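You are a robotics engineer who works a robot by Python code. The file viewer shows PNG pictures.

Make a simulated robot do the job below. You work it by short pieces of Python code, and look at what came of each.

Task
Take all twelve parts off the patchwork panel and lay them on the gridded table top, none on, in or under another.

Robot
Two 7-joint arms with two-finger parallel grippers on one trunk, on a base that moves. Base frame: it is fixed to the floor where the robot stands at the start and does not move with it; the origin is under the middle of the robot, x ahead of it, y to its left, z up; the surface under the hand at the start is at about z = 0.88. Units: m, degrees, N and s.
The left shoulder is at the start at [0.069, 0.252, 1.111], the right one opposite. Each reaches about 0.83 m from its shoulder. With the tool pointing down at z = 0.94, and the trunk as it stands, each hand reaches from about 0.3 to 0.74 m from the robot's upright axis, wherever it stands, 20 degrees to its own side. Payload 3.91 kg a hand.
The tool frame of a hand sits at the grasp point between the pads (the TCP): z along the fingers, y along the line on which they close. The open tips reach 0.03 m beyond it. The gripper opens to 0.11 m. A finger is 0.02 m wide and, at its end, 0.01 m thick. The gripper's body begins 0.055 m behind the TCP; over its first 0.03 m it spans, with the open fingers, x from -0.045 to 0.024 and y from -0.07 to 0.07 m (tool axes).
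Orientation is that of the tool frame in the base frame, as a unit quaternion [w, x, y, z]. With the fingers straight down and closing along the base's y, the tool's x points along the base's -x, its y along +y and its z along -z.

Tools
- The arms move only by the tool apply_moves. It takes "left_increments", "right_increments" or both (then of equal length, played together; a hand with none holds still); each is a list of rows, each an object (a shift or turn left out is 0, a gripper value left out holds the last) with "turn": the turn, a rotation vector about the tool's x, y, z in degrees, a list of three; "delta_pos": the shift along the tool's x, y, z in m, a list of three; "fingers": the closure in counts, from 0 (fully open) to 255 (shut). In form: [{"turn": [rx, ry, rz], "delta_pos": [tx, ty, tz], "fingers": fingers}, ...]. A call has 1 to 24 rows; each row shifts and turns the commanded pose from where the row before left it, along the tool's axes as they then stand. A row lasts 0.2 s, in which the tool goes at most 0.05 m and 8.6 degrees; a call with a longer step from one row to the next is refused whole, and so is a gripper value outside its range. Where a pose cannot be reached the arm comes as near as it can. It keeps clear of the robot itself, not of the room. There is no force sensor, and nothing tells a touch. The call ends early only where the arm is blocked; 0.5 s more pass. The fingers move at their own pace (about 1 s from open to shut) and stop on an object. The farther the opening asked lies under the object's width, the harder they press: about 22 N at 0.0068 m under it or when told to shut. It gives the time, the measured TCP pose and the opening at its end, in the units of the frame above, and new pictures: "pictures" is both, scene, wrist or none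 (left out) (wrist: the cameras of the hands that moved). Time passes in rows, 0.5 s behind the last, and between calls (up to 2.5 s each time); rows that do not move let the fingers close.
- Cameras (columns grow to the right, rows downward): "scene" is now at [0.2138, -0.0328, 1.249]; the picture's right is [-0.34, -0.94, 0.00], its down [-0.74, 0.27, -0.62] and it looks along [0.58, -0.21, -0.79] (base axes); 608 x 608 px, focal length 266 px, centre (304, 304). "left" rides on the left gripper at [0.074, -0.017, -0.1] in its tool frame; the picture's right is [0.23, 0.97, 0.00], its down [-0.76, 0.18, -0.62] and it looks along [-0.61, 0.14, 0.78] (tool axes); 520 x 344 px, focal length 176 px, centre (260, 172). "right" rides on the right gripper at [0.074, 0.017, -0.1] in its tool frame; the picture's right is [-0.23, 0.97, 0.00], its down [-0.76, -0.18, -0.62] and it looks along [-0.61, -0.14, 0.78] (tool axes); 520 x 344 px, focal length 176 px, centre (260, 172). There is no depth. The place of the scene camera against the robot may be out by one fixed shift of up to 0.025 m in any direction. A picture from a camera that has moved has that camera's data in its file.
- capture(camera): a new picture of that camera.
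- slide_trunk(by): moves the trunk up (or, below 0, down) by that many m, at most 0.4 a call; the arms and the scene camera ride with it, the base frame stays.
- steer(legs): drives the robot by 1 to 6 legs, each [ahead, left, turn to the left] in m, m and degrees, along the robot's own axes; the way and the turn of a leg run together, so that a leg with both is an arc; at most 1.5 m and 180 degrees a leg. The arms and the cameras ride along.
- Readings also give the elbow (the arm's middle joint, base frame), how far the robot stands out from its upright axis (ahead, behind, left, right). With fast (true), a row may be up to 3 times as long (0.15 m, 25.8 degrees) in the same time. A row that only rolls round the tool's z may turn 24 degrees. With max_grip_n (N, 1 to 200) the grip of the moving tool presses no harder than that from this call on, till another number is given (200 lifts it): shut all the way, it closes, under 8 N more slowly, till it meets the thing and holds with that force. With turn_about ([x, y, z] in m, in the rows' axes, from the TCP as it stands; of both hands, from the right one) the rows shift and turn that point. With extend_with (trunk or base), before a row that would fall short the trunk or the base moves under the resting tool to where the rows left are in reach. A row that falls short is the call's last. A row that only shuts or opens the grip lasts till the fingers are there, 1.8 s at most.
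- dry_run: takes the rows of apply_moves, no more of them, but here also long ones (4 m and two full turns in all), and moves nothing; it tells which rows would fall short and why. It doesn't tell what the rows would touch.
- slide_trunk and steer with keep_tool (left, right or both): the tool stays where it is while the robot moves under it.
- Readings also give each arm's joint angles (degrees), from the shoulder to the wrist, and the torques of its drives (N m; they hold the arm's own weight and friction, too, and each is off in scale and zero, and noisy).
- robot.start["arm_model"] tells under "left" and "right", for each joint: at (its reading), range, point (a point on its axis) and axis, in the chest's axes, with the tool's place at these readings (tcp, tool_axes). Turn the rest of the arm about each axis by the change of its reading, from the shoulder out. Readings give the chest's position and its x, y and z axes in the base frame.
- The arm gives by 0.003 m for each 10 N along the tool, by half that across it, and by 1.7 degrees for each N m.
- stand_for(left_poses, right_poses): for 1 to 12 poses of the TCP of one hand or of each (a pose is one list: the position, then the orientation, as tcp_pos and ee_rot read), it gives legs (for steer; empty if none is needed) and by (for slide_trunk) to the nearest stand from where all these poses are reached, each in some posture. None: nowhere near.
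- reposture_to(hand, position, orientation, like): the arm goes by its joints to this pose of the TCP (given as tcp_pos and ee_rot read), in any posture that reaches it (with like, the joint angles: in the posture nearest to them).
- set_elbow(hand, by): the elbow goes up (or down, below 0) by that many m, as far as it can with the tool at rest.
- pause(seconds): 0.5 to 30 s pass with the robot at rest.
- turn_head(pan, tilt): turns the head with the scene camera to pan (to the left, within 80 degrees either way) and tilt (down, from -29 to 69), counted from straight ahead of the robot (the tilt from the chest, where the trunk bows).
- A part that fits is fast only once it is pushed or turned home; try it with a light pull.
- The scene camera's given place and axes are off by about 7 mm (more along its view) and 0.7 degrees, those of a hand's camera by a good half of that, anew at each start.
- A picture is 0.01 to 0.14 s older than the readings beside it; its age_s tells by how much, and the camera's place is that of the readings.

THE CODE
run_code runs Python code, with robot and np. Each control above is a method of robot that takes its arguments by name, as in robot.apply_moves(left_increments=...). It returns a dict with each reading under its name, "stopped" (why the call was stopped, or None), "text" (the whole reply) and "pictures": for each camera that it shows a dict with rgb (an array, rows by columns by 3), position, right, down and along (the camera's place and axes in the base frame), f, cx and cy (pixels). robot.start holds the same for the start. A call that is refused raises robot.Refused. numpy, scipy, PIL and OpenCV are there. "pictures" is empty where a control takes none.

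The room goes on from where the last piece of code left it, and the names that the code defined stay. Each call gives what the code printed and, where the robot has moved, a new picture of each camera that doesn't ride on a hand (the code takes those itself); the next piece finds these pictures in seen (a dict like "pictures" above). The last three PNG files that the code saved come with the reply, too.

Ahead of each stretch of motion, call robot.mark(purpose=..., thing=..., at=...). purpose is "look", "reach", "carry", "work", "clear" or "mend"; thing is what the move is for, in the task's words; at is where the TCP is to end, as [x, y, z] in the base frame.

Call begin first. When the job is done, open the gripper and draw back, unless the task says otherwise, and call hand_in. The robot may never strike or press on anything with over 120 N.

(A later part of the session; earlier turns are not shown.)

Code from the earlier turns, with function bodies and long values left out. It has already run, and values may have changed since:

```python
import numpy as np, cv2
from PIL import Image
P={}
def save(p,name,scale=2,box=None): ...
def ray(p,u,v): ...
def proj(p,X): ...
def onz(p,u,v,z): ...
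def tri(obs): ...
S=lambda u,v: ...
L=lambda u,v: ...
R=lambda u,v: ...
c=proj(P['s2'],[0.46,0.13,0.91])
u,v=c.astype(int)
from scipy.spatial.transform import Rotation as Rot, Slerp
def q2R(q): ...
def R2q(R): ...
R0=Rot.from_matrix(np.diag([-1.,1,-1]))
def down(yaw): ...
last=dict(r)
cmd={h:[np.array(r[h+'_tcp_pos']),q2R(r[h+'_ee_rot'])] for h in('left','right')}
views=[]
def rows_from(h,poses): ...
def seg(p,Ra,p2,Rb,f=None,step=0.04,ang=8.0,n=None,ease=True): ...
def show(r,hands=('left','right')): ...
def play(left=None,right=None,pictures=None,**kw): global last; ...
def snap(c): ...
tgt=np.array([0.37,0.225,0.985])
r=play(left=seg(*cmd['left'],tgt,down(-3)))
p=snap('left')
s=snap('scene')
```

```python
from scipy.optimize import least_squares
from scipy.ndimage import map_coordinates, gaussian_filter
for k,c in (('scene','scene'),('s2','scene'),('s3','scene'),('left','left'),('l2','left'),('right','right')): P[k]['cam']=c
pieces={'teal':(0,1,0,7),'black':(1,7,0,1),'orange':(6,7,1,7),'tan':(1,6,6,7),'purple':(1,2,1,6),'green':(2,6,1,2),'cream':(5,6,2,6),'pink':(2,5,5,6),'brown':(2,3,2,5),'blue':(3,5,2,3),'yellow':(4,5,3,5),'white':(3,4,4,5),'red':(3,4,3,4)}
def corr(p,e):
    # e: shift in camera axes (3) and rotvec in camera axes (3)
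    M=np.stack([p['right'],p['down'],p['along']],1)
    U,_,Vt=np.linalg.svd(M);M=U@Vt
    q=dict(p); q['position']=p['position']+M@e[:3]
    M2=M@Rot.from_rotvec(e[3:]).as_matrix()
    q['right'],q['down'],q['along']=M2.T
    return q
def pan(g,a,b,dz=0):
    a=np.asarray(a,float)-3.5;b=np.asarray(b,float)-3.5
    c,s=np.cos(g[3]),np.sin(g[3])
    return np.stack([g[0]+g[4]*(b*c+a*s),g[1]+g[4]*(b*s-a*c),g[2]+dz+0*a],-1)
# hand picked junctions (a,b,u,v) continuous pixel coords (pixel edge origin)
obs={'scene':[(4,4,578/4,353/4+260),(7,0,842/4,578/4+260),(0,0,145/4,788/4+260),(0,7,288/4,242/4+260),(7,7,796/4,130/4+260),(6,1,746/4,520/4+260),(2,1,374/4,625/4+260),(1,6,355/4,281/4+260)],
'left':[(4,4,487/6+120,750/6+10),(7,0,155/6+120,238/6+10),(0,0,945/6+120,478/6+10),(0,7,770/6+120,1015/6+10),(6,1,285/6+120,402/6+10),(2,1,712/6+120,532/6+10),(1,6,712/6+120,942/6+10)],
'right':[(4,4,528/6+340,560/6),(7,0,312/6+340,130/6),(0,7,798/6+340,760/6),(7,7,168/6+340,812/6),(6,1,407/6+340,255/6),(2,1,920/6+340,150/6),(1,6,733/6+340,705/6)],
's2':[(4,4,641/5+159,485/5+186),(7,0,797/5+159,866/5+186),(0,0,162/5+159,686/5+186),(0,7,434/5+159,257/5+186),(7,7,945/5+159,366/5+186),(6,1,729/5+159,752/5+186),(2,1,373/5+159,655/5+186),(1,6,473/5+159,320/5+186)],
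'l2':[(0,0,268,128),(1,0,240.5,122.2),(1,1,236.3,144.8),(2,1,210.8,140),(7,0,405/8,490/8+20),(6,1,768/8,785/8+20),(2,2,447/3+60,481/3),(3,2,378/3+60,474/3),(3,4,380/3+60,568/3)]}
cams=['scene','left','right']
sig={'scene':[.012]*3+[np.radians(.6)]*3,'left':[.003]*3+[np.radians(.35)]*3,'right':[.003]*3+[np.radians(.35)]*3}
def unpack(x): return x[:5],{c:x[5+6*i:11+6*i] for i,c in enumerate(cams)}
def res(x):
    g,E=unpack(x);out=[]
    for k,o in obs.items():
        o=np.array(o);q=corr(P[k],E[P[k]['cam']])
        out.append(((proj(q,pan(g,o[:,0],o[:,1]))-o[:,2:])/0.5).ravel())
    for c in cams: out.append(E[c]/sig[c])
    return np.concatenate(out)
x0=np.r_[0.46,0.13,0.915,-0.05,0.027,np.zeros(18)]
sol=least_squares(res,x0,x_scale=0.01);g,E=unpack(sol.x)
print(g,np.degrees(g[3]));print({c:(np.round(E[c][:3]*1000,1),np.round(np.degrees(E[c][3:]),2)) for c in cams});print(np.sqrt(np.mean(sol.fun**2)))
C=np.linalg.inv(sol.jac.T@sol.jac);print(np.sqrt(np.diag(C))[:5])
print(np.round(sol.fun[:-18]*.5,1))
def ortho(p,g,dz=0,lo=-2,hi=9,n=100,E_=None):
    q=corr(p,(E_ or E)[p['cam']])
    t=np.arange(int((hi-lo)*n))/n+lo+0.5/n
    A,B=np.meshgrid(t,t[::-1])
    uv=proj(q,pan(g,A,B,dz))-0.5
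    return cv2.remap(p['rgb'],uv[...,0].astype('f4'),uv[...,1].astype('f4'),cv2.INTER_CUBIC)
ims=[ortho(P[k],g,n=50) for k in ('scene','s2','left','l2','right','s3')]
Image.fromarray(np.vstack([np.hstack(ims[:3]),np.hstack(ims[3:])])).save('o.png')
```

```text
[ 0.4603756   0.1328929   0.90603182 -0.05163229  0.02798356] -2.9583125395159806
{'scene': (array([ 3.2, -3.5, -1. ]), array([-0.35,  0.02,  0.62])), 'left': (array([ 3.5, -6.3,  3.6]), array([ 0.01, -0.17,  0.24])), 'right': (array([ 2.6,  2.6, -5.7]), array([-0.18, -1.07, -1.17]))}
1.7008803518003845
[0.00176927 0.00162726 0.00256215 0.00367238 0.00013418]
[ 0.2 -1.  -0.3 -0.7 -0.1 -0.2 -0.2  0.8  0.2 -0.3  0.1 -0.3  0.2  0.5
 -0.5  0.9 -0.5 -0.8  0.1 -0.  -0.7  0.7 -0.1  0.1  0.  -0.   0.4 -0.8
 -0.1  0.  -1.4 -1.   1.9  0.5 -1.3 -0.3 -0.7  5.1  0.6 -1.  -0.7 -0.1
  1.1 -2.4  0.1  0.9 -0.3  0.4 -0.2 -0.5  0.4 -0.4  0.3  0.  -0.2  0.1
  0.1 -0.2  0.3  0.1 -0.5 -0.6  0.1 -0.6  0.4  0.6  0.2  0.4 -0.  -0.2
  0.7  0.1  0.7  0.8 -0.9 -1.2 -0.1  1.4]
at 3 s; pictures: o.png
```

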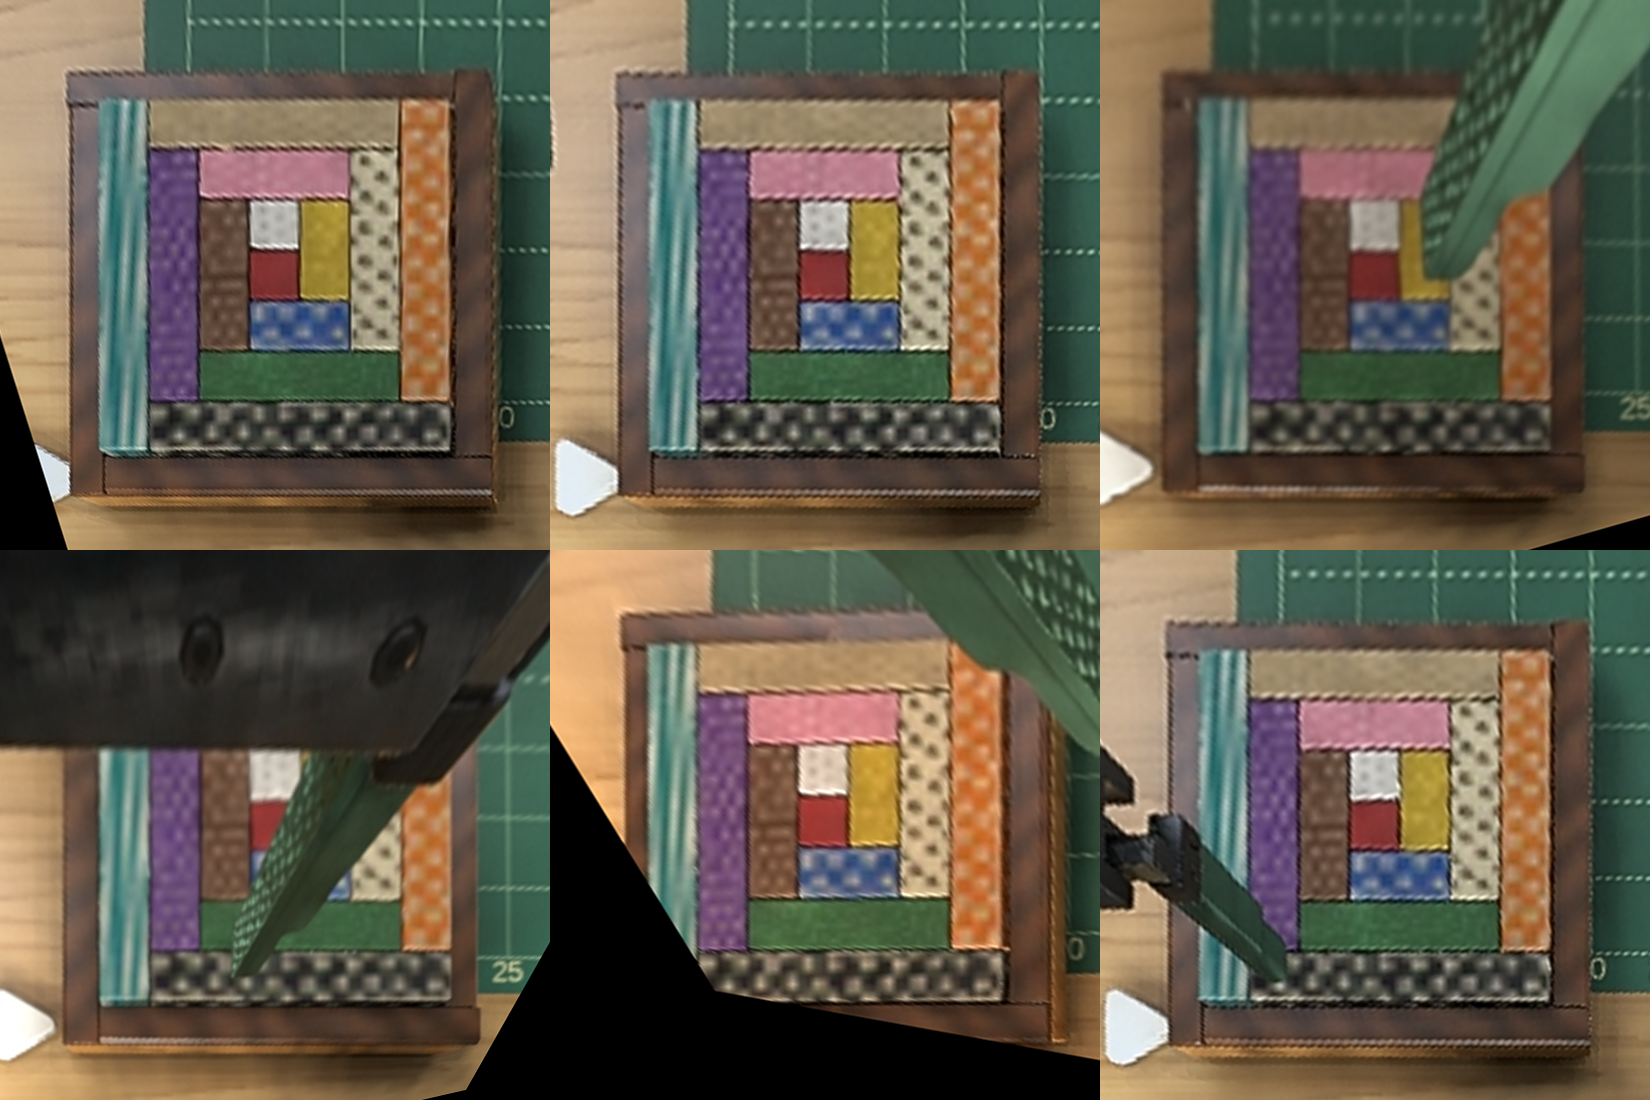

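```python
obs['right']=[o for o in obs['right'] if o[:2]!=(7,7)]
sol=least_squares(res,x0,x_scale=0.01);g,E=unpack(sol.x)
print(g,np.degrees(g[3]));print({c:(np.round(E[c][:3]*1000,1),np.round(np.degrees(E[c][3:]),2)) for c in cams});print(np.sqrt(np.mean(sol.fun**2)))
print(np.round(sol.fun[:-18]*.5,1))
# mat ortho views
def orthow(p,z,x0,x1,y0,y1,s=1000,yaw=0,E_=None):
    q=corr(p,(E_ or E)[p['cam']])
    xs=x1-(np.arange(int(round((x1-x0)*s)))+.5)/s; ys=y1-(np.arange(int(round((y1-y0)*s)))+.5)/s
    Y,X=np.meshgrid(ys,xs)
    c,sn=np.cos(yaw),np.sin(yaw)
    W=np.stack([c*X-sn*Y,sn*X+c*Y,z+0*X],-1)
    uv=proj(q,W)-0.5
    im=cv2.remap(p['rgb'],uv[...,0].astype('f4'),uv[...,1].astype('f4'),cv2.INTER_CUBIC)
    im[((W-q['position'])@q['along'])<=0]=0
    return im
ims=[orthow(P[k],0.88,0.25,0.95,-0.6,0.35,s=800,yaw=g[3]) for k in ('scene','s2','left','right')]
Image.fromarray(np.vstack([np.hstack(ims[:2]),np.hstack(ims[2:])])).save('o.png')
```

```text
[ 0.46107867  0.13450006  0.91313571 -0.04968991  0.0280776 ] -2.8470219099258807
{'scene': (array([ 2.7, -8.2, -7.3]), array([-0.33, -0.06,  0.56])), 'left': (array([ 5.3, -1.8, -2. ]), array([-0.09, -0.19,  0.12])), 'right': (array([ 2.9, -1.2,  1.4]), array([ 0.26, -0.16, -0.12]))}
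1.0748850354039161
[ 0.2 -1.  -0.2 -0.8 -0.1 -0.2 -0.2  0.8  0.3 -0.4  0.2 -0.3  0.2  0.5
 -0.4  0.9 -0.5 -0.7 -0.  -0.1 -0.5  0.7 -0.   0.1 -0.1 -0.   0.4 -0.8
  0.   0.1 -1.4  0.5  1.   0.7 -0.9  0.9  0.  -0.3 -0.2 -0.6  1.4 -1.2
  0.1  0.9 -0.3  0.4 -0.2 -0.5  0.3 -0.4  0.4 -0.  -0.2  0.1  0.1 -0.1
  0.2  0.1 -0.5 -0.6  0.1 -0.5  0.4  0.6  0.2  0.4 -0.1 -0.2  0.7  0.1
  0.7  0.8 -0.9 -1.2 -0.   1.4]
at 3 s; pictures: o.png
```

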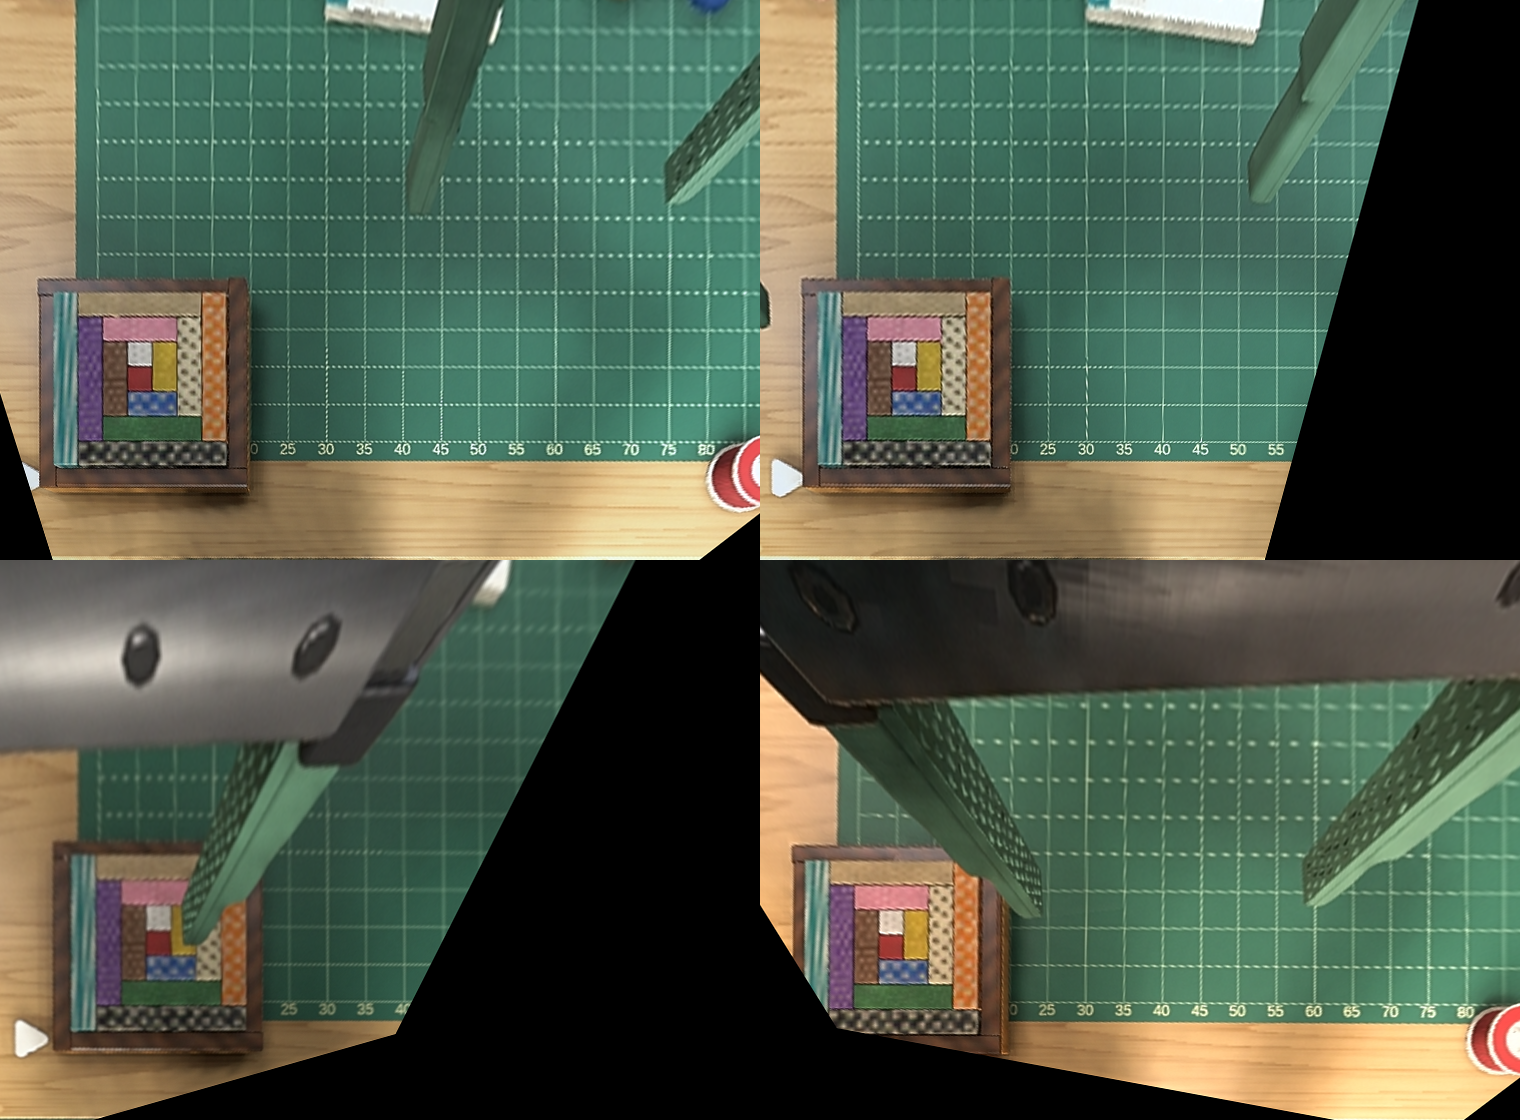

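```python
def seams():
    own=np.empty((7,7),object)
    for k,(a0,a1,b0,b1) in pieces.items(): own[a0:a1,b0:b1]=k
    out=[]
    for a in range(7):
        for b in range(7):
            if a<6 and own[a,b]!=own[a+1,b]: out.append(('a',a+1,b))
            if b<6 and own[a,b]!=own[a,b+1]: out.append(('b',b+1,a))
    return out
SE=seams()
def matp(m,i,j):
    # m: x0,y0,z,yaw,px,py ; i along x', j along -y'
    X=m[0]+m[4]*np.asarray(i,float);Y=m[1]-m[5]*np.asarray(j,float)
    c,s=np.cos(m[3]),np.sin(m[3]); X,Y=np.broadcast_arrays(X,Y)
    return np.stack([c*X-s*Y,s*X+c*Y,m[2]+0*X],-1)
def gmask(p):
    m=np.ones(p['rgb'].shape[:2],'u1')
    if p['cam']=='scene': return m
    polys=[[(0,344),(60,215),(85,185),(115,178),(145,138),(178,116),(198,120),(198,160),(175,196),(345,218),(316,172),(326,148),(345,152),(405,225),(450,285),(520,344)]]
    pl=np.array(polys[0])
    if p['cam']=='right': pl=np.c_[520-pl[:,0],pl[:,1]]
    cv2.fillPoly(m,[pl.astype('i4')],0)
    return cv2.erode(m,np.ones((7,7),'u1'))
def measure(p,q,fun,sign,half,mask):
    t=np.linspace(0.15,0.85,25);s=np.linspace(-half,half,81)
    Sg,T=np.meshgrid(s,t); W=fun(Sg,T)
    if np.any((W-q['position'])@q['along']<0.02): return None
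    uv=proj(q,W)-0.5
    H,Wd=mask.shape
    if uv[...,0].min()<2 or uv[...,1].min()<2 or uv[...,0].max()>Wd-3 or uv[...,1].max()>H-3: return None
    if mask[uv[...,1].astype(int),uv[...,0].astype(int)].min()==0: return None
    if 'gray' not in p: p['gray']=p['rgb'].astype(float).mean(2)
    pr=map_coordinates(p['gray'],[uv[...,1],uv[...,0]],order=3).mean(0)*sign
    # remove a step background: fit step + gaussian bump
    best=None
    pxs=np.linalg.norm(uv[12,-1]-uv[12,0])/80
    for k in range(15,66):
        d=(np.arange(81)-k)*pxs
        w=np.abs(d)<3.2
        A=np.c_[np.ones(81),np.tanh(d/0.9),np.exp(-d*d/(2*0.75**2))][w]
        c,*_=np.linalg.lstsq(A,pr[w],rcond=None)
        rs=np.mean((A@c-pr[w])**2)
        sc=c[2]/np.sqrt(rs+4)
        if best is None or sc>best[0]: best=(sc,k,c[2])
    if best[0]<2.5 or best[1] in(15,65): return None
    return proj(q,fun(np.array(s[best[1]]),np.array(0.5))),best[0]
m=np.array([0.398,-0.0106,0.88,g[3],0.0469,0.0476])
LO={}
def collect(k,E,do_panel=True,do_mat=True,skip=()):
    p=P[k];q=corr(p,E[p['cam']]);mask=p.get('mask',gmask(p));po=[];mo=[]
    if do_panel:
      for kind,c,o in SE:
        fun=(lambda s,t:pan(g,c+s,o+t)) if kind=='a' else (lambda s,t:pan(g,o+t,c+s))
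        r_=measure(p,q,fun,-1,0.22,mask)
        if r_: po.append((kind=='a',c,o,*r_[0]))
    if do_mat:
      for i in range(0,8):
        for j in range(-5,12):
            if j<0 and i<6: continue
            for kind in(0,1):
                fun=(lambda s,t:matp(m,i+t,j+s)) if kind else (lambda s,t:matp(m,i+s,j+t))
                r_=measure(p,q,fun,1,0.25,mask)
                if r_ and r_[1]>4: mo.append((kind,i,j,*r_[0]))
    LO[k]=(np.array(po,float).reshape(-1,5),np.array(mo,float).reshape(-1,5))
def ld(A,B,uv):
    d=B-A;d/=np.linalg.norm(d,axis=1)[:,None]
    return d[:,0]*(uv[:,1]-A[:,1])-d[:,1]*(uv[:,0]-A[:,0])
def unpack2(x): return x[:5],x[5:11],{c:x[11+6*i:17+6*i] for i,c in enumerate(cams)}
def res2(x,det=False):
    g,m,E=unpack2(x);out=[];D={}
    for k,(po,mo) in LO.items():
        q=corr(P[k],E[P[k]['cam']])
        if len(po):
            ka=po[:,0]>0
            f=lambda t:pan(g,np.where(ka,po[:,1],po[:,2]+t),np.where(ka,po[:,2]+t,po[:,1]))
            D[k,'p']=ld(proj(q,f(0)),proj(q,f(1)),po[:,3:])
        if len(mo):
            ka=mo[:,0]>0
            f=lambda t:matp(m,mo[:,1]+t*ka,mo[:,2]+t*(~ka))
            D[k,'m']=ld(proj(q,f(0)),proj(q,f(1)),mo[:,3:])
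    if det: return D
    for v in D.values():
        v=v/0.3; out.append(np.sign(v)*np.sqrt(np.log1p(v*v)))
    for c in cams: out.append(E[c]/sig[c])
    return np.concatenate(out)
def fit():
    global g,m,E,sol
    x=np.r_[g,m,*[E[c] for c in cams]]
    sol=least_squares(res2,x,x_scale=0.01);g,m,E=unpack2(sol.x)
    print('g',g.round(5),np.degrees(g[3]),'m',m.round(5),np.degrees(m[3]));print({c:(np.round(E[c][:3]*1000,1),np.round(np.degrees(E[c][3:]),2)) for c in cams})
    print({k:(len(v),round(float(np.median(np.abs(v))),2)) for k,v in res2(sol.x,True).items()})
    C=np.linalg.inv(sol.jac.T@sol.jac);print('sd mm',(np.sqrt(np.diag(C))[:11]*1000).round(2))
import time;t0=time.time()
for it in range(2):
    for k in ('scene','s2','left','l2','right'): collect(k,E)
    fit()
print(time.time()-t0)
```

```text
g [ 0.45914  0.13424  0.91421 -0.04993  0.02814] -2.8609170009518774 m [ 0.39646 -0.01042  0.8823  -0.05079  0.04633  0.04742] -2.909999857216449
{'scene': (array([ 2. , -8.4, -7.5]), array([-0.39,  0.04,  0.49])), 'left': (array([ 5.2, -2.5, -2.5]), array([-0.1, -0.2,  0.1])), 'right': (array([ 2. , -2.3,  0.2]), array([-0.05,  0.03, -0.34]))}
{('scene', 'p'): (48, 0.12), ('scene', 'm'): (204, 0.1), ('s2', 'p'): (47, 0.14), ('s2', 'm'): (134, 0.12), ('left', 'p'): (32, 0.19), ('left', 'm'): (56, 0.12), ('l2', 'p'): (13, 0.1), ('l2', 'm'): (14, 0.14), ('right', 'p'): (45, 0.06), ('right', 'm'): (119, 0.1)}
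sd mm [0.86 1.07 2.15 3.3  0.05 0.51 0.52 2.15 3.21 0.08 0.08]
g [ 0.45904  0.13402  0.91416 -0.05043  0.02812] -2.889469694620944 m [ 0.39626 -0.01041  0.88236 -0.05117  0.04632  0.04738] -2.931908082192751
{'scene': (array([ 2.1, -8.1, -7.3]), array([-0.38,  0.05,  0.51])), 'left': (array([ 5.1, -2.5, -2.6]), array([-0.08, -0.2 ,  0.11])), 'right': (array([ 1.8, -1.9,  0.5]), array([ 0.06,  0.02, -0.34]))}
{('scene', 'p'): (48, 0.12), ('scene', 'm'): (203, 0.11), ('s2', 'p'): (47, 0.09), ('s2', 'm'): (134, 0.13), ('left', 'p'): (33, 0.2), ('left', 'm'): (56, 0.15), ('l2', 'p'): (13, 0.11), ('l2', 'm'): (14, 0.15), ('right', 'p'): (45, 0.08), ('right', 'm'): (127, 0.1)}
sd mm [0.86 1.08 2.15 3.29 0.05 0.51 0.52 2.15 3.21 0.08 0.08]
34.58169102668762
at 3 s; pictures: none, as the robot has not moved
```

```python
def profile(k,kind,c0,c1,t0,t1,dz=0,n=200):
    p=P[k];q=corr(p,E[p['cam']])
    s=np.linspace(c0,c1,n);t=np.linspace(t0,t1,80);Sg,T=np.meshgrid(s,t)
    W=pan(g,Sg,T,dz) if kind=='a' else pan(g,T,Sg,dz)
    uv=proj(q,W)-0.5
    return s,np.stack([map_coordinates(p['rgb'][...,i].astype(float),[uv[...,1],uv[...,0]],order=3).mean(0) for i in range(3)],-1)
import matplotlib; matplotlib.use('Agg'); import matplotlib.pyplot as plt
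def slope(k,kind,c,t):
    p=P[k];q=corr(p,E[p['cam']]);X=pan(g,c,t) if kind=='a' else pan(g,t,c)
    d=X-q['position'];ax=(pan(g,1,0)-pan(g,0,0) if kind=='a' else pan(g,0,1)-pan(g,0,0))/g[4]
    return d@ax/-d[2]
fig,axs=plt.subplots(5,3,figsize=(20,14))
for j,(kind,c0,c1,t0,t1,c) in enumerate([('a',-1.1,0.4,0.2,2.5,0),('a',6.6,8.4,1.2,3.0,7),('b',-1.4,0.4,0.1,0.9,0)]):
    for i,k in enumerate(('scene','s2','left','l2','right')):
        tt=(t0,t1)
        if k=='right' and j==0: tt=(4,6.5)
        if k=='right' and j==2: tt=(6,6.9)
        s,pr=profile(k,kind,c0,c1,*tt)
        for ch,col in enumerate('rgb'): axs[i,j].plot((s-c)*g[4]*1000,pr[:,ch],col)
        axs[i,j].set_title(f"{k} {kind}={c} slope {slope(k,kind,c,np.mean(tt)):.2f} / edge {slope(k,kind,c+(0.7 if c else -0.7),np.mean(tt)):.2f}");axs[i,j].grid()
        axs[i,j].set_xticks(np.arange(np.ceil((c0-c)*14)*2,(c1-c)*28,2))
plt.tight_layout();plt.savefig('o.png',dpi=90)
```

```text
Traceback (most recent call last):
  File "code10", line 8, in <module>
    import matplotlib; matplotlib.use('Agg'); import matplotlib.pyplot as plt
    ^^^^^^^^^^^^^^^^^
ModuleNotFoundError: No module named 'matplotlib'
at 3 s; pictures: none, as the robot has not moved
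```

```python
def slope(k,kind,c,t):
    p=P[k];q=corr(p,E[p['cam']]);X=pan(g,c,t) if kind=='a' else pan(g,t,c)
    d=X-q['position'];ax=(pan(g,1,0)-pan(g,0,0) if kind=='a' else pan(g,0,1)-pan(g,0,0))/g[4]
    return d@ax/-d[2]
def plot(x,pr,title,W=560,H=230):
    im=np.full((H,W,3),255,'u1');X=lambda v:((v-x[0])/(x[-1]-x[0])*(W-1))
    for v in np.arange(np.ceil(x[0]/2)*2,x[-1],2):
        cv2.line(im,(int(X(v)),20),(int(X(v)),H-40),(200,200,200) if v%10 else (90,90,90),1)
        if v%10==0: cv2.putText(im,str(int(v)),(int(X(v))-10,H-28),0,0.45,(0,0,0),1)
    for ch,col in enumerate([(255,0,0),(0,160,0),(0,0,255)]):
        cv2.polylines(im,[np.c_[X(x),H-40-pr[:,ch]*(H-60)/230].astype('i4')],False,col,1,cv2.LINE_AA)
    im[-24:]=cv2.resize(np.clip(pr*1.3,0,255).astype('u1')[None],(W,24))
    cv2.putText(im,title,(4,14),0,0.5,(0,0,0),1);return im
cols=[]
for j,(kind,c0,c1,t0,t1,c) in enumerate([('a',-1.1,0.4,0.2,2.5,0),('a',6.6,8.4,1.2,3.0,7),('b',-1.4,0.4,0.1,0.9,0)]):
    col=[]
    for i,k in enumerate(('scene','s2','left','l2','right')):
        tt=(t0,t1)
        if k=='right' and j==0: tt=(4,6.5)
        if k=='right' and j==2: tt=(6,6.9)
        s,pr=profile(k,kind,c0,c1,*tt)
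        col.append(plot((s-c)*g[4]*1000,pr,f"{k} {kind}={c} slope {slope(k,kind,c,np.mean(tt)):.2f} / edge {slope(k,kind,c+(0.7 if c else -0.7),np.mean(tt)):.2f}"))
    cols.append(np.vstack(col))
Image.fromarray(np.hstack(cols)).save('o.png')
```

```text
at 3 s; pictures: o.png
```

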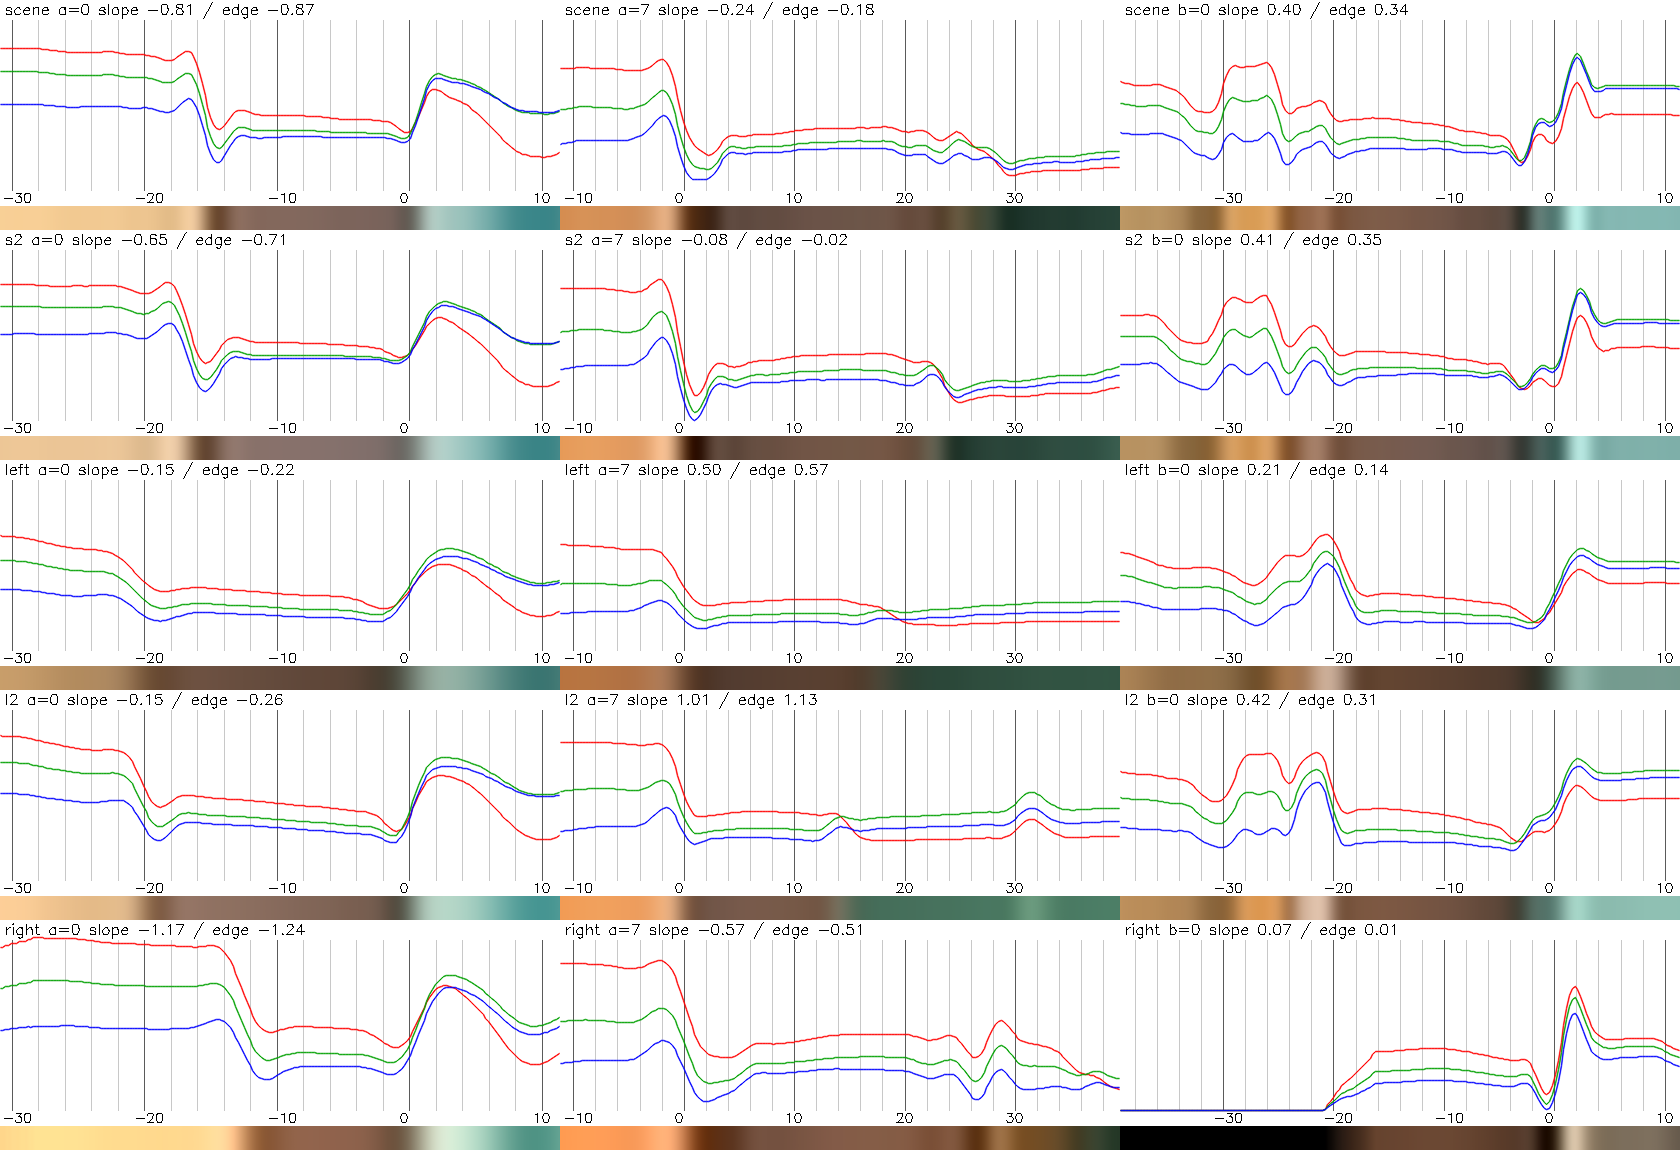

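```python
for k,src in (('left',robot.start),('right',robot.start)):
    P[k]['tcp']=np.array(src[k+'_tcp_pos']);P[k]['R']=q2R(src[k+'_ee_rot']);P[k]['w']=0.11
def finger_lines(tcp,Rr,w):
    Ls=[]
    for s in(-1,1):
        c=[np.array([x,s*(w/2+y),0.03]) for x,y in((-.01,0),(.01,0),(.01,.01),(-.01,.01))]
        for i in range(4):
            Ls.append((c[i],c[(i+1)%4]));Ls.append((c[i],c[i]-[0,0,0.02]))
    return [(tcp+Rr.apply(a),tcp+Rr.apply(b)) for a,b in Ls]
def overlay(p,lines,center,half=30,scale=10,col=(255,255,0)):
    q=corr(p,E[p['cam']]);c=proj(q,center);u0,v0=int(c[0])-half,int(c[1])-half
    src=cv2.copyMakeBorder(p['rgb'],200,200,200,200,cv2.BORDER_CONSTANT)
    im=cv2.resize(src[v0+200:v0+200+2*half,u0+200:u0+200+2*half],None,fx=scale,fy=scale,interpolation=cv2.INTER_CUBIC).copy()
    for a,b in lines:
        A=(proj(q,a)-[u0,v0])*scale;B=(proj(q,b)-[u0,v0])*scale
        cv2.line(im,tuple(A.round().astype(int).tolist()),tuple(B.round().astype(int).tolist()),col,1,cv2.LINE_AA)
    return im
row=[]
for k in('l2','right'):
    p=P[k];Ls=finger_lines(p['tcp'],p['R'],0.11)
    for s in(-1,1): row.append(overlay(p,Ls,p['tcp']+p['R'].apply([0,s*.06,0.025]),20,10))
row2=[]
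for k,h,s in(('s2','left',-1),('s2','left',1),('scene','right',1),('scene','right',-1)):
    Ls=finger_lines(P[h]['tcp'],P[h]['R'],0.11)
    row2.append(overlay(P[k],Ls,P[h]['tcp']+P[h]['R'].apply([0,s*.06,0.025]),25,8))
Image.fromarray(np.vstack([np.hstack(row),np.hstack(row2)])).save('o.png')
YAW=np.degrees(g[3]);Rd=down(YAW)
def T(x,y,z):
    c,s=np.cos(g[3]),np.sin(g[3]);return np.array([c*x-s*y,s*x+c*y,z])
ex=T(1,0,0);ey=T(0,1,0);ez=np.array([0,0,1.])
near=pan(g,0.5,0);far=pan(g,0.5,7);print(near,far)
def dry(left=None,right=None):
    a={}
    if left is not None:a['left_increments']=rows_from('left',left)
    if right is not None:a['right_increments']=rows_from('right',right)
    print(robot.dry_run(**a)['text'])
Lp=far+ex*0.01+ez*0.024;Rp=near-ex*0.01+ez*0.024
sh=T(0.055,-0.26,0)
dry([(Lp+ez*.04,Rd,255),(Lp+ez*.03,Rd,255),(Lp,Rd,255),(Lp+ez*.03,Rd,255),(Lp+ez*.03+sh,Rd,255),(Lp-ez*.02+sh,Rd,255)],
    [(np.array([0.37,-0.02,1.03]),Rd,255),(Rp+ez*.03,Rd,255),(Rp,Rd,255),(Rp+ez*.03,Rd,255),(Rp+ez*.03+sh,Rd,255),(Rp-ez*.02+sh,Rd,255)])
```

```text
[0.36498934 0.22324169 0.9141639 ] [0.56160651 0.21331772 0.9141639 ]
right hand would fall short: row 2, 3, 4, 5 (row 2: the arm would meet the robot's body; short by 0.064 m and 0.0 degrees; another posture of the arm reaches the last pose; with extend_with the robot looks for a place from which the rows are in reach)
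at 3 s; pictures: scene, o.png
```

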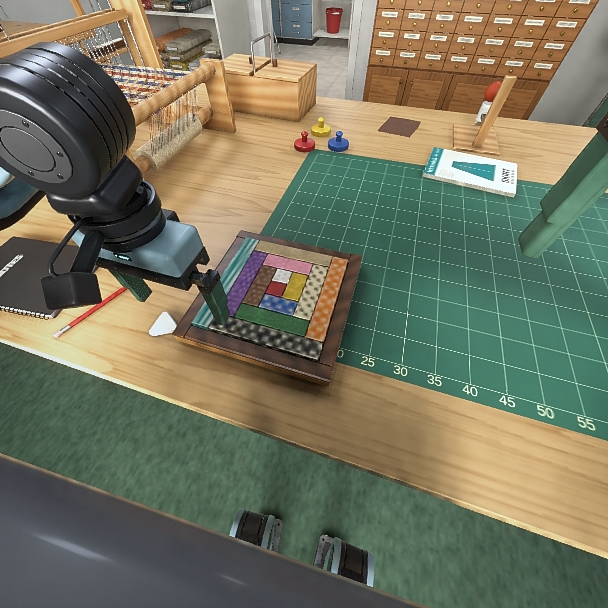

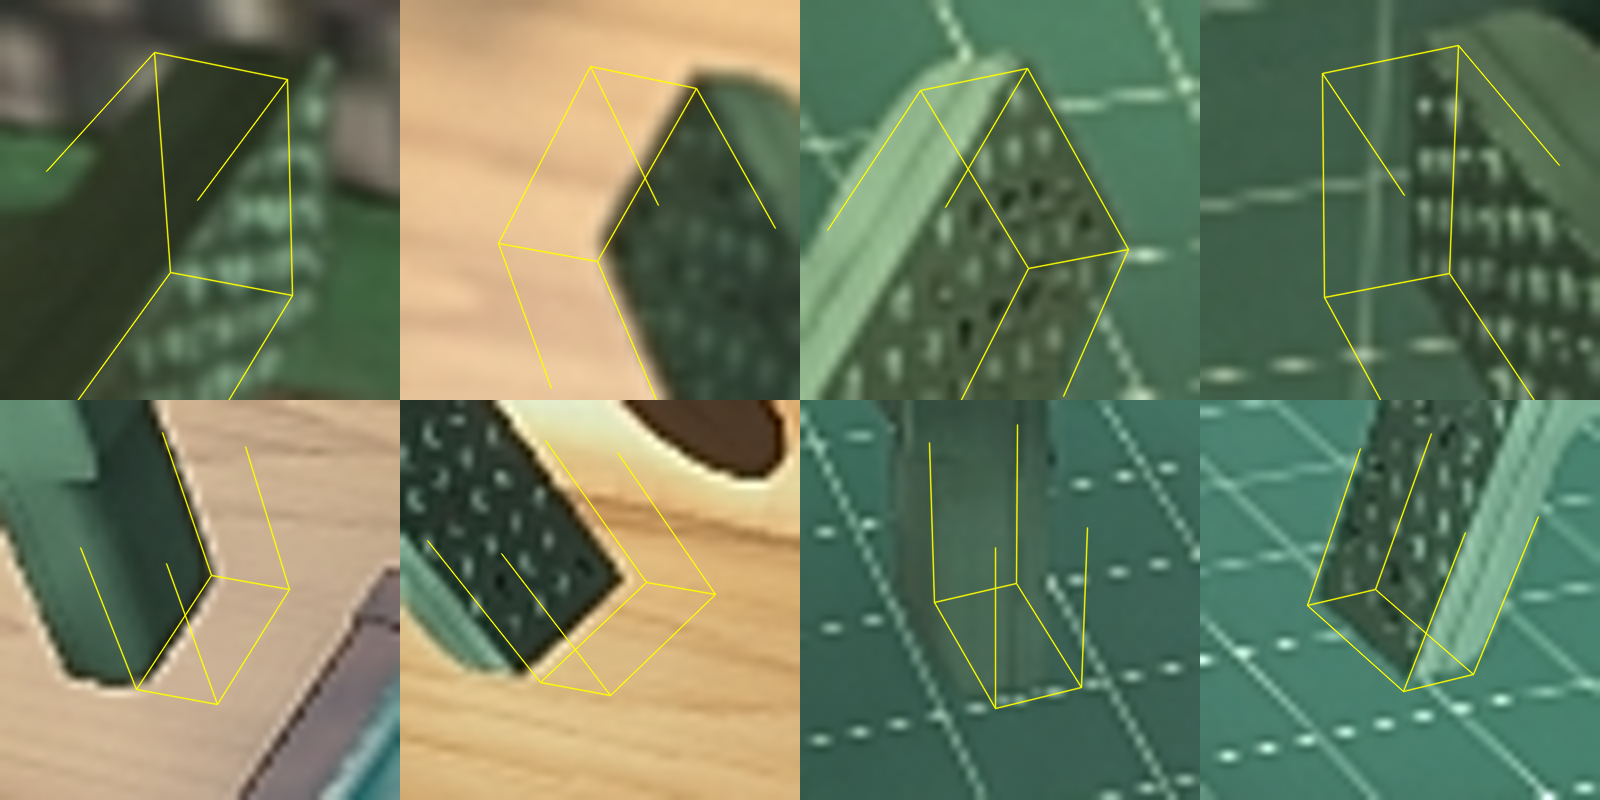

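```python
def dr(left=None,right=None):
    a={}
    if left is not None:a['left_increments']=rows_from('left',left)
    if right is not None:a['right_increments']=rows_from('right',right)
    return robot.dry_run(**a)
def tilt(Rr,axis,deg): return Rot.from_rotvec(np.array(axis)*np.radians(deg))*Rr
def tcp_from_tip(tip,Rr): return np.array(tip)-Rr.apply([0,0,0.03])
for dy in(0,-0.05,-0.1,-0.15):
  for nm,Rr in(('down',Rd),('tiltL15',tilt(Rd,ex,15)),('yaw90',down(YAW+90)),('tiltF15',tilt(Rd,ey,-15))):
    o=np.array([0,dy,0])
    Rq=tcp_from_tip(near-ex*0.01-ez*0.006,Rr)+o
    r_=dr([(Lp+o+ez*.04,Rd,255),(Lp+o+ez*.03,Rd,255),(Lp+o,Rd,255)],[(np.array([0.37,-0.06,1.03]),Rd,255),(Rq+ez*.03,Rr,255),(Rq,Rr,255)])
    print(dy,nm,r_['text'][:230])
print(r_)
print(robot.stand_for(left_poses=[[*Lp,*R2q(Rd)]],right_poses=[[*Rp,*R2q(Rd)]])['text'])
print(robot.stand_for(left_poses=[[*Rp,*R2q(Rd)]],right_poses=[[*Lp,*R2q(Rd)]])['text'])
```

```text
0 down right hand would fall short: row 2, 3 (row 2: the arm would meet the robot's body; short by 0.061 m and 0.0 degrees; no clear posture reaches the last pose from here; it does with the base 0.071 m ahead and 0.071 to the left; with
0 tiltL15 every row is in reach
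0 yaw90 right hand would fall short: row 2, 3 (row 2: the arm would meet the robot's body; short by 0.061 m and 19.0 degrees; no clear posture reaches the last pose from here; it does with the base 0.071 m ahead and 0.071 to the left; wit
0 tiltF15 right hand would fall short: row 2, 3 (row 2: the arm would meet the robot's body; short by 0.074 m and 3.0 degrees; no clear posture reaches the last pose from here; it does with the base 0.0 m ahead and 0.1 to the left; it does 
-0.05 down right hand would fall short: row 2, 3 (row 2: the arm would meet the robot's body; short by 0.013 m and 0.0 degrees; no clear posture reaches the last pose from here; it does with the base 0.071 m ahead and 0.071 to the left; it d
-0.05 tiltL15 every row is in reach
-0.05 yaw90 right hand would fall short: row 2 (row 2: the arm would meet the robot's body; short by 0.007 m and 3.0 degrees; no clear posture reaches the last pose from here; it does with the base 0.071 m ahead and 0.071 to the left; it does
-0.05 tiltF15 right hand would fall short: row 2, 3 (row 2: the arm would meet the robot's body; short by 0.025 m and 1.0 degrees; the last pose is in reach with the trunk moved by 0.1 m; with extend_with the robot looks for a place from which 
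-0.1 down every row is in reach
-0.1 tiltL15 every row is in reach
-0.1 yaw90 every row is in reach
-0.1 tiltF15 every row is in reach
-0.15 down every row is in reach
-0.15 tiltL15 every row is in reach
-0.15 yaw90 every row is in reach
-0.15 tiltF15 every row is in reach
{'stopped': None, 'text': 'every row is in reach', 'every row is in reach': '', 'pictures': {}}
legs: [[0.075, 0.15, 0.0]]
by: 0.0
legs: [[0.075, 0.225, 0.0]]
by: 0.0
at 3 s; pictures: scene
```

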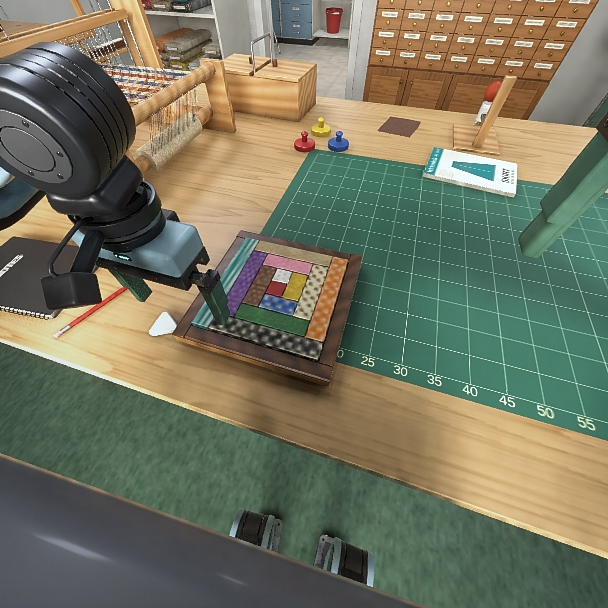

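```python
robot.mark(purpose="reach",thing="teal strip on the patchwork panel",at=[0.372,0.326,0.984])
r=robot.steer(legs=[[0.0,0.10,0.0]]); last=r
print(r['text'])
cmd={h:[np.array(r[h+'_tcp_pos']),q2R(r[h+'_ee_rot'])] for h in('left','right')}
P['s4']=snap('scene');P['l3']=snap('left');P['r2']=snap('right')
for k in('l2','l3','r2','left','right'):
    p=P[k];print(k,p['R'].inv().apply(p['position']-p['tcp']).round(4))
ims=[ortho(P[k],g,n=50) for k in ('s4','l3','r2')]
Image.fromarray(np.hstack(ims)).save('o.png')
```

```text
clock: 4.2
left_tcp_pos: [0.3707, 0.3306, 0.9822]
left_ee_rot: [-0.002, 0.026, 1.0, 0.0]
left_width: 0.11
left_joint angles: [125.1, 57.2, -84.0, 133.2, 100.2, -96.0, 73.7]
left_joint torques: [12.93, -0.47, 6.56, -0.93, -0.05, -0.01, -0.02]
left_elbow: [0.2721, 0.6212, 1.1396]
right_tcp_pos: [0.3994, -0.0594, 1.1431]
right_ee_rot: [0.0, 0.0, 1.0, -0.001]
right_width: 0.11
right_joint angles: [132.7, 37.3, -65.4, 112.2, -65.3, 115.1, -97.0]
right_joint torques: [14.74, -0.56, 6.08, -3.66, 0.02, 0.14, -0.11]
right_elbow: [0.3371, -0.3291, 1.1884]
trunk travel left (down, up): [-0.376, 0.138]
robot x, y, heading: [-0.0008, 0.1037, -0.2]
stands out: [0.448, 0.299, 0.584, 0.503]
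chest position: [0.0514, 0.1048, 1.1213]
chest axes: [[0.8756, -0.0008, -0.4831], [-0.0001, 1.0, -0.0018], [0.4831, 0.0016, 0.8756]]
head pan, tilt: [15.0, 55.1]
l2 [ 0.0744 -0.0182 -0.0997]
l3 [ 0.0724 -0.0172 -0.1015]
r2 [ 0.0737  0.0174 -0.1002]
left [ 0.0733 -0.0167 -0.1   ]
right [ 0.0736  0.0189 -0.0997]
at 4 s; pictures: scene, o.png
```

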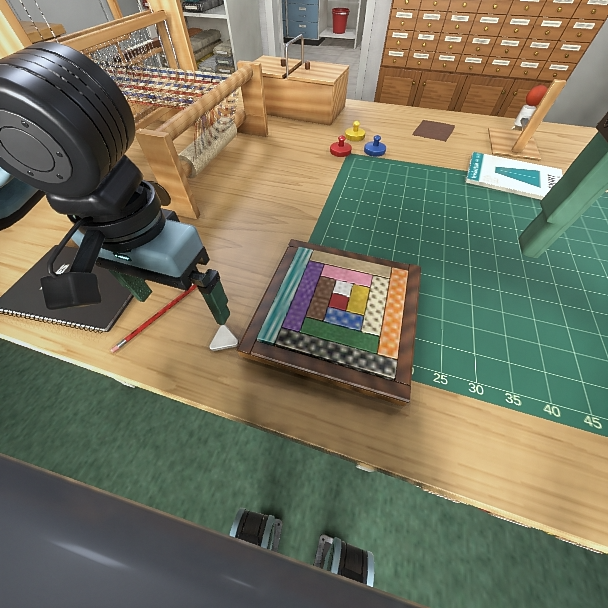

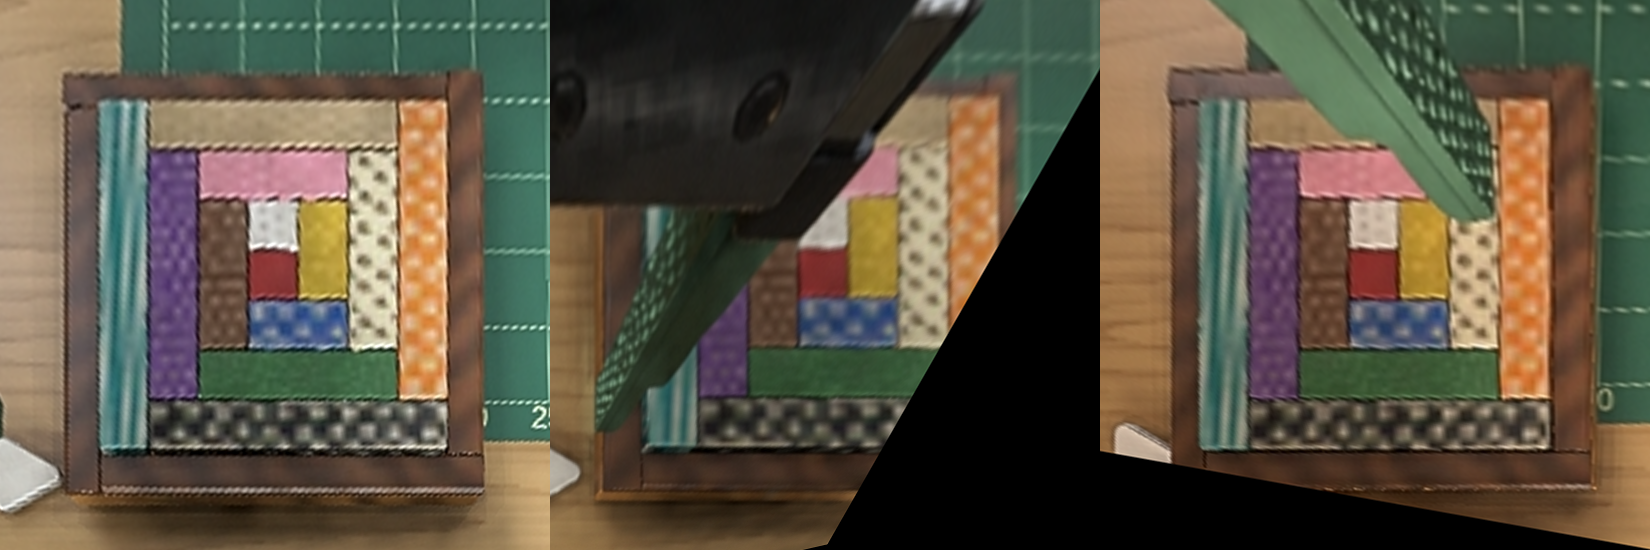

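```python
def camM(p):
    M=np.stack([p['right'],p['down'],p['along']],1);U,_,Vt=np.linalg.svd(M);return Rot.from_matrix(U@Vt)
for k in('left','l2','l3','right','r2'):
    p=P[k];print(k,(p['R'].inv()*camM(p)).as_matrix().round(4).T.tolist())
# nominal mount from the first pictures (tool exactly down at the start)
MC={h:R0.inv()*camM(P[h]) for h in('left','right')}
print({h:MC[h].as_matrix().round(4).T.tolist() for h in MC})
# symmetric mean of the two mounts
Fm=np.diag([1,-1,1.]);Fc=np.diag([-1.,1,1])
ml=Rot.concatenate([MC['left'],Rot.from_matrix(Fm@MC['right'].as_matrix()@Fc)]).mean()
MC={'left':ml,'right':Rot.from_matrix(Fm@ml.as_matrix()@Fc)}
OFF={'left':np.array([0.0736,-0.0175,-0.1001]),'right':np.array([0.0736,0.0175,-0.1001])}
def toolpose(p):
    h=p['cam'];Rt=camM(p)*MC[h].inv();return p['position']-Rt.apply(OFF[h]),Rt
for k in('left','l2','l3','right','r2'):
    t,Rt=toolpose(P[k]);print(k,t.round(4),P[k]['tcp'],(Rt*R0.inv()).as_rotvec(degrees=True).round(2))
for k in('s4','l3','r2'): collect(k,E)
fit()
```

```text
left [[0.2273, 0.9738, 0.0002], [-0.7614, 0.1778, -0.6234], [-0.6071, 0.1415, 0.7819]]
l2 [[0.2268, 0.9739, 0.0005], [-0.7604, 0.1774, -0.6247], [-0.6085, 0.1413, 0.7809]]
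l3 [[0.2265, 0.974, -0.0], [-0.7604, 0.1768, -0.625], [-0.6087, 0.1416, 0.7807]]
right [[-0.2296, 0.9733, 0.001], [-0.7623, -0.1792, -0.622], [-0.6052, -0.1436, 0.783]]
r2 [[-0.2295, 0.9733, -0.0007], [-0.7612, -0.1799, -0.623], [-0.6065, -0.1424, 0.7822]]
{'left': [[0.2292, 0.9734, 0.0022], [-0.7611, 0.1806, -0.623], [-0.6068, 0.1412, 0.7822]], 'right': [[-0.2296, 0.9733, -0.0014], [-0.761, -0.1804, -0.6232], [-0.6068, -0.142, 0.7821]]}
left [0.3788 0.2081 1.1154] [0.3785 0.2073 1.1155] [-0.02  0.   -0.01]
l2 [0.3708 0.2254 0.9834] [0.3715 0.2261 0.9837] [ 0.21  0.24 -3.13]
l3 [0.3722 0.3309 0.9838] [0.3707 0.3306 0.9822] [ 0.13  0.11 -3.15]
right [ 0.3993 -0.1642  1.142 ] [ 0.3995 -0.1653  1.1425] [-0.02 -0.   -0.01]
r2 [ 0.3993 -0.0596  1.1432] [ 0.3994 -0.0594  1.1431] [-0.17  0.02 -0.  ]
g [ 0.46091  0.13454  0.91273 -0.05134  0.0283 ] -2.9415096988317235 m [ 0.39752 -0.01042  0.88095 -0.05201  0.04656  0.04764] -2.979883602056886
{'scene': (array([ 2.5, -8.7, -7.6]), array([-0.37,  0.06,  0.55])), 'left': (array([ 6.3, -2.1, -0.9]), array([-0.06, -0.34,  0.06])), 'right': (array([ 0.7, -1.1,  1.2]), array([ 0.04,  0.05, -0.26]))}
{('scene', 'p'): (48, 0.12), ('scene', 'm'): (203, 0.1), ('s2', 'p'): (47, 0.16), ('s2', 'm'): (134, 0.12), ('left', 'p'): (33, 0.22), ('left', 'm'): (56, 0.15), ('l2', 'p'): (13, 0.1), ('l2', 'm'): (14, 0.14), ('right', 'p'): (45, 0.08), ('right', 'm'): (127, 0.11), ('s4', 'p'): (47, 0.14), ('s4', 'm'): (100, 0.14), ('l3', 'p'): (19, 0.67), ('l3', 'm'): (5, 0.41), ('r2', 'p'): (38, 0.11), ('r2', 'm'): (129, 0.11)}
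sd mm [0.35 0.41 2.08 1.15 0.03 0.3  0.28 2.09 0.79 0.04 0.04]
at 4 s; pictures: none, as the robot has not moved
```

```python
YAW=np.degrees(g[3]);Rd=down(YAW);ex=T(1,0,0);ey=T(0,1,0)
def bez(pts,t):
    pts=[np.array(p,float) for p in pts]
    while len(pts)>1: pts=[a*(1-t)+b*t for a,b in zip(pts[:-1],pts[1:])]
    return pts[0]
def curve(pts,Ra,Rb,f=None,n=None,step=0.04,ang=8.0,rot_win=(0,1),e=0.7):
    ts=np.linspace(0,1,200);Q=np.array([bez(pts,t) for t in ts]);s=np.r_[0,np.cumsum(np.linalg.norm(np.diff(Q,axis=0),axis=1))]
    rv=(Rb*Ra.inv()).as_rotvec() if isinstance(Rb,Rot) else np.radians(Rb)*ez
    a=np.degrees(np.linalg.norm(rv));pk=1+0.5*e
    if n is None: n=max(2,int(np.ceil(max(s[-1]/step,a/ang/(rot_win[1]-rot_win[0]))*pk)))
    out=[]
    for i in range(1,n+1):
        t=i/n;u=(1-e)*t+e*(3*t*t-2*t**3)
        p=np.array([np.interp(u*s[-1],s,Q[:,k]) for k in range(3)])
        w=np.clip((t-rot_win[0])/(rot_win[1]-rot_win[0]),0,1);w=(1-e)*w+e*(3*w*w-2*w**3)
        out.append((p,Rot.from_rotvec(rv*w)*Ra,f))
    return out
def sync(h):
    p=snap(h);t,Rt=toolpose(p);return t,Rt,p
for h in('left','right'):
    t,Rt,_=sync(h);print(h,t,cmd[h][0]);cmd[h]=[t,Rt]
near=pan(g,0.42,0);far=pan(g,0.42,7)
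Lh=far+ex*0.019+ez*0.038;Rh=near-ex*0.019+ez*0.038
Lw=curve([cmd['left'][0],cmd['left'][0]+[0.08,-0.06,0.0],Lh+ez*0.04,Lh],cmd['left'][1],Rd,255,n=13)
Rw=curve([cmd['right'][0],cmd['right'][0]+[-0.02,0.08,-0.08],Rh+ez*0.07,Rh],cmd['right'][1],Rd,255,n=13)
print(dr(Lw,Rw)['text'])
# the whole planned carry
def rigid(c0,c1,ang,offs,z):
    Rr=Rot.from_euler('z',ang,degrees=True);return [(c1+Rr.apply(o)+ez*z,Rr*Rd,255) for o in offs]
c0=pan(g,0.42,3.5);c1=T(0.615,0.11,g[2]);offs=[ex*0.108,-ex*0.108]
seq=[rigid(c0,c0,0,offs,0.05),rigid(c0,c0,0,offs,0.024),rigid(c0,c0,0,offs,0.05)]+[rigid(c0,c0+(c1-c0)*t,90*t,offs,0.05) for t in(.25,.5,.75,1)]+[rigid(c0,c1,90,offs,0.002)]
print(dr([s[0] for s in seq],[s[1] for s in seq])['text'])
```

```text
left [0.37215638 0.33085728 0.98378679] [0.3707 0.3306 0.9822]
right [ 0.39926949 -0.05960655  1.14323164] [ 0.3994 -0.0594  1.1431]
every row is in reach
right hand would fall short: row 6, 7, 8 (row 6: joint 7 at its end (1 is at the shoulder); short by 0.014 m and 4.0 degrees; another posture of the arm reaches the last pose; with extend_with the robot looks for a place from which the rows are in reach)
at 4 s; pictures: scene
```

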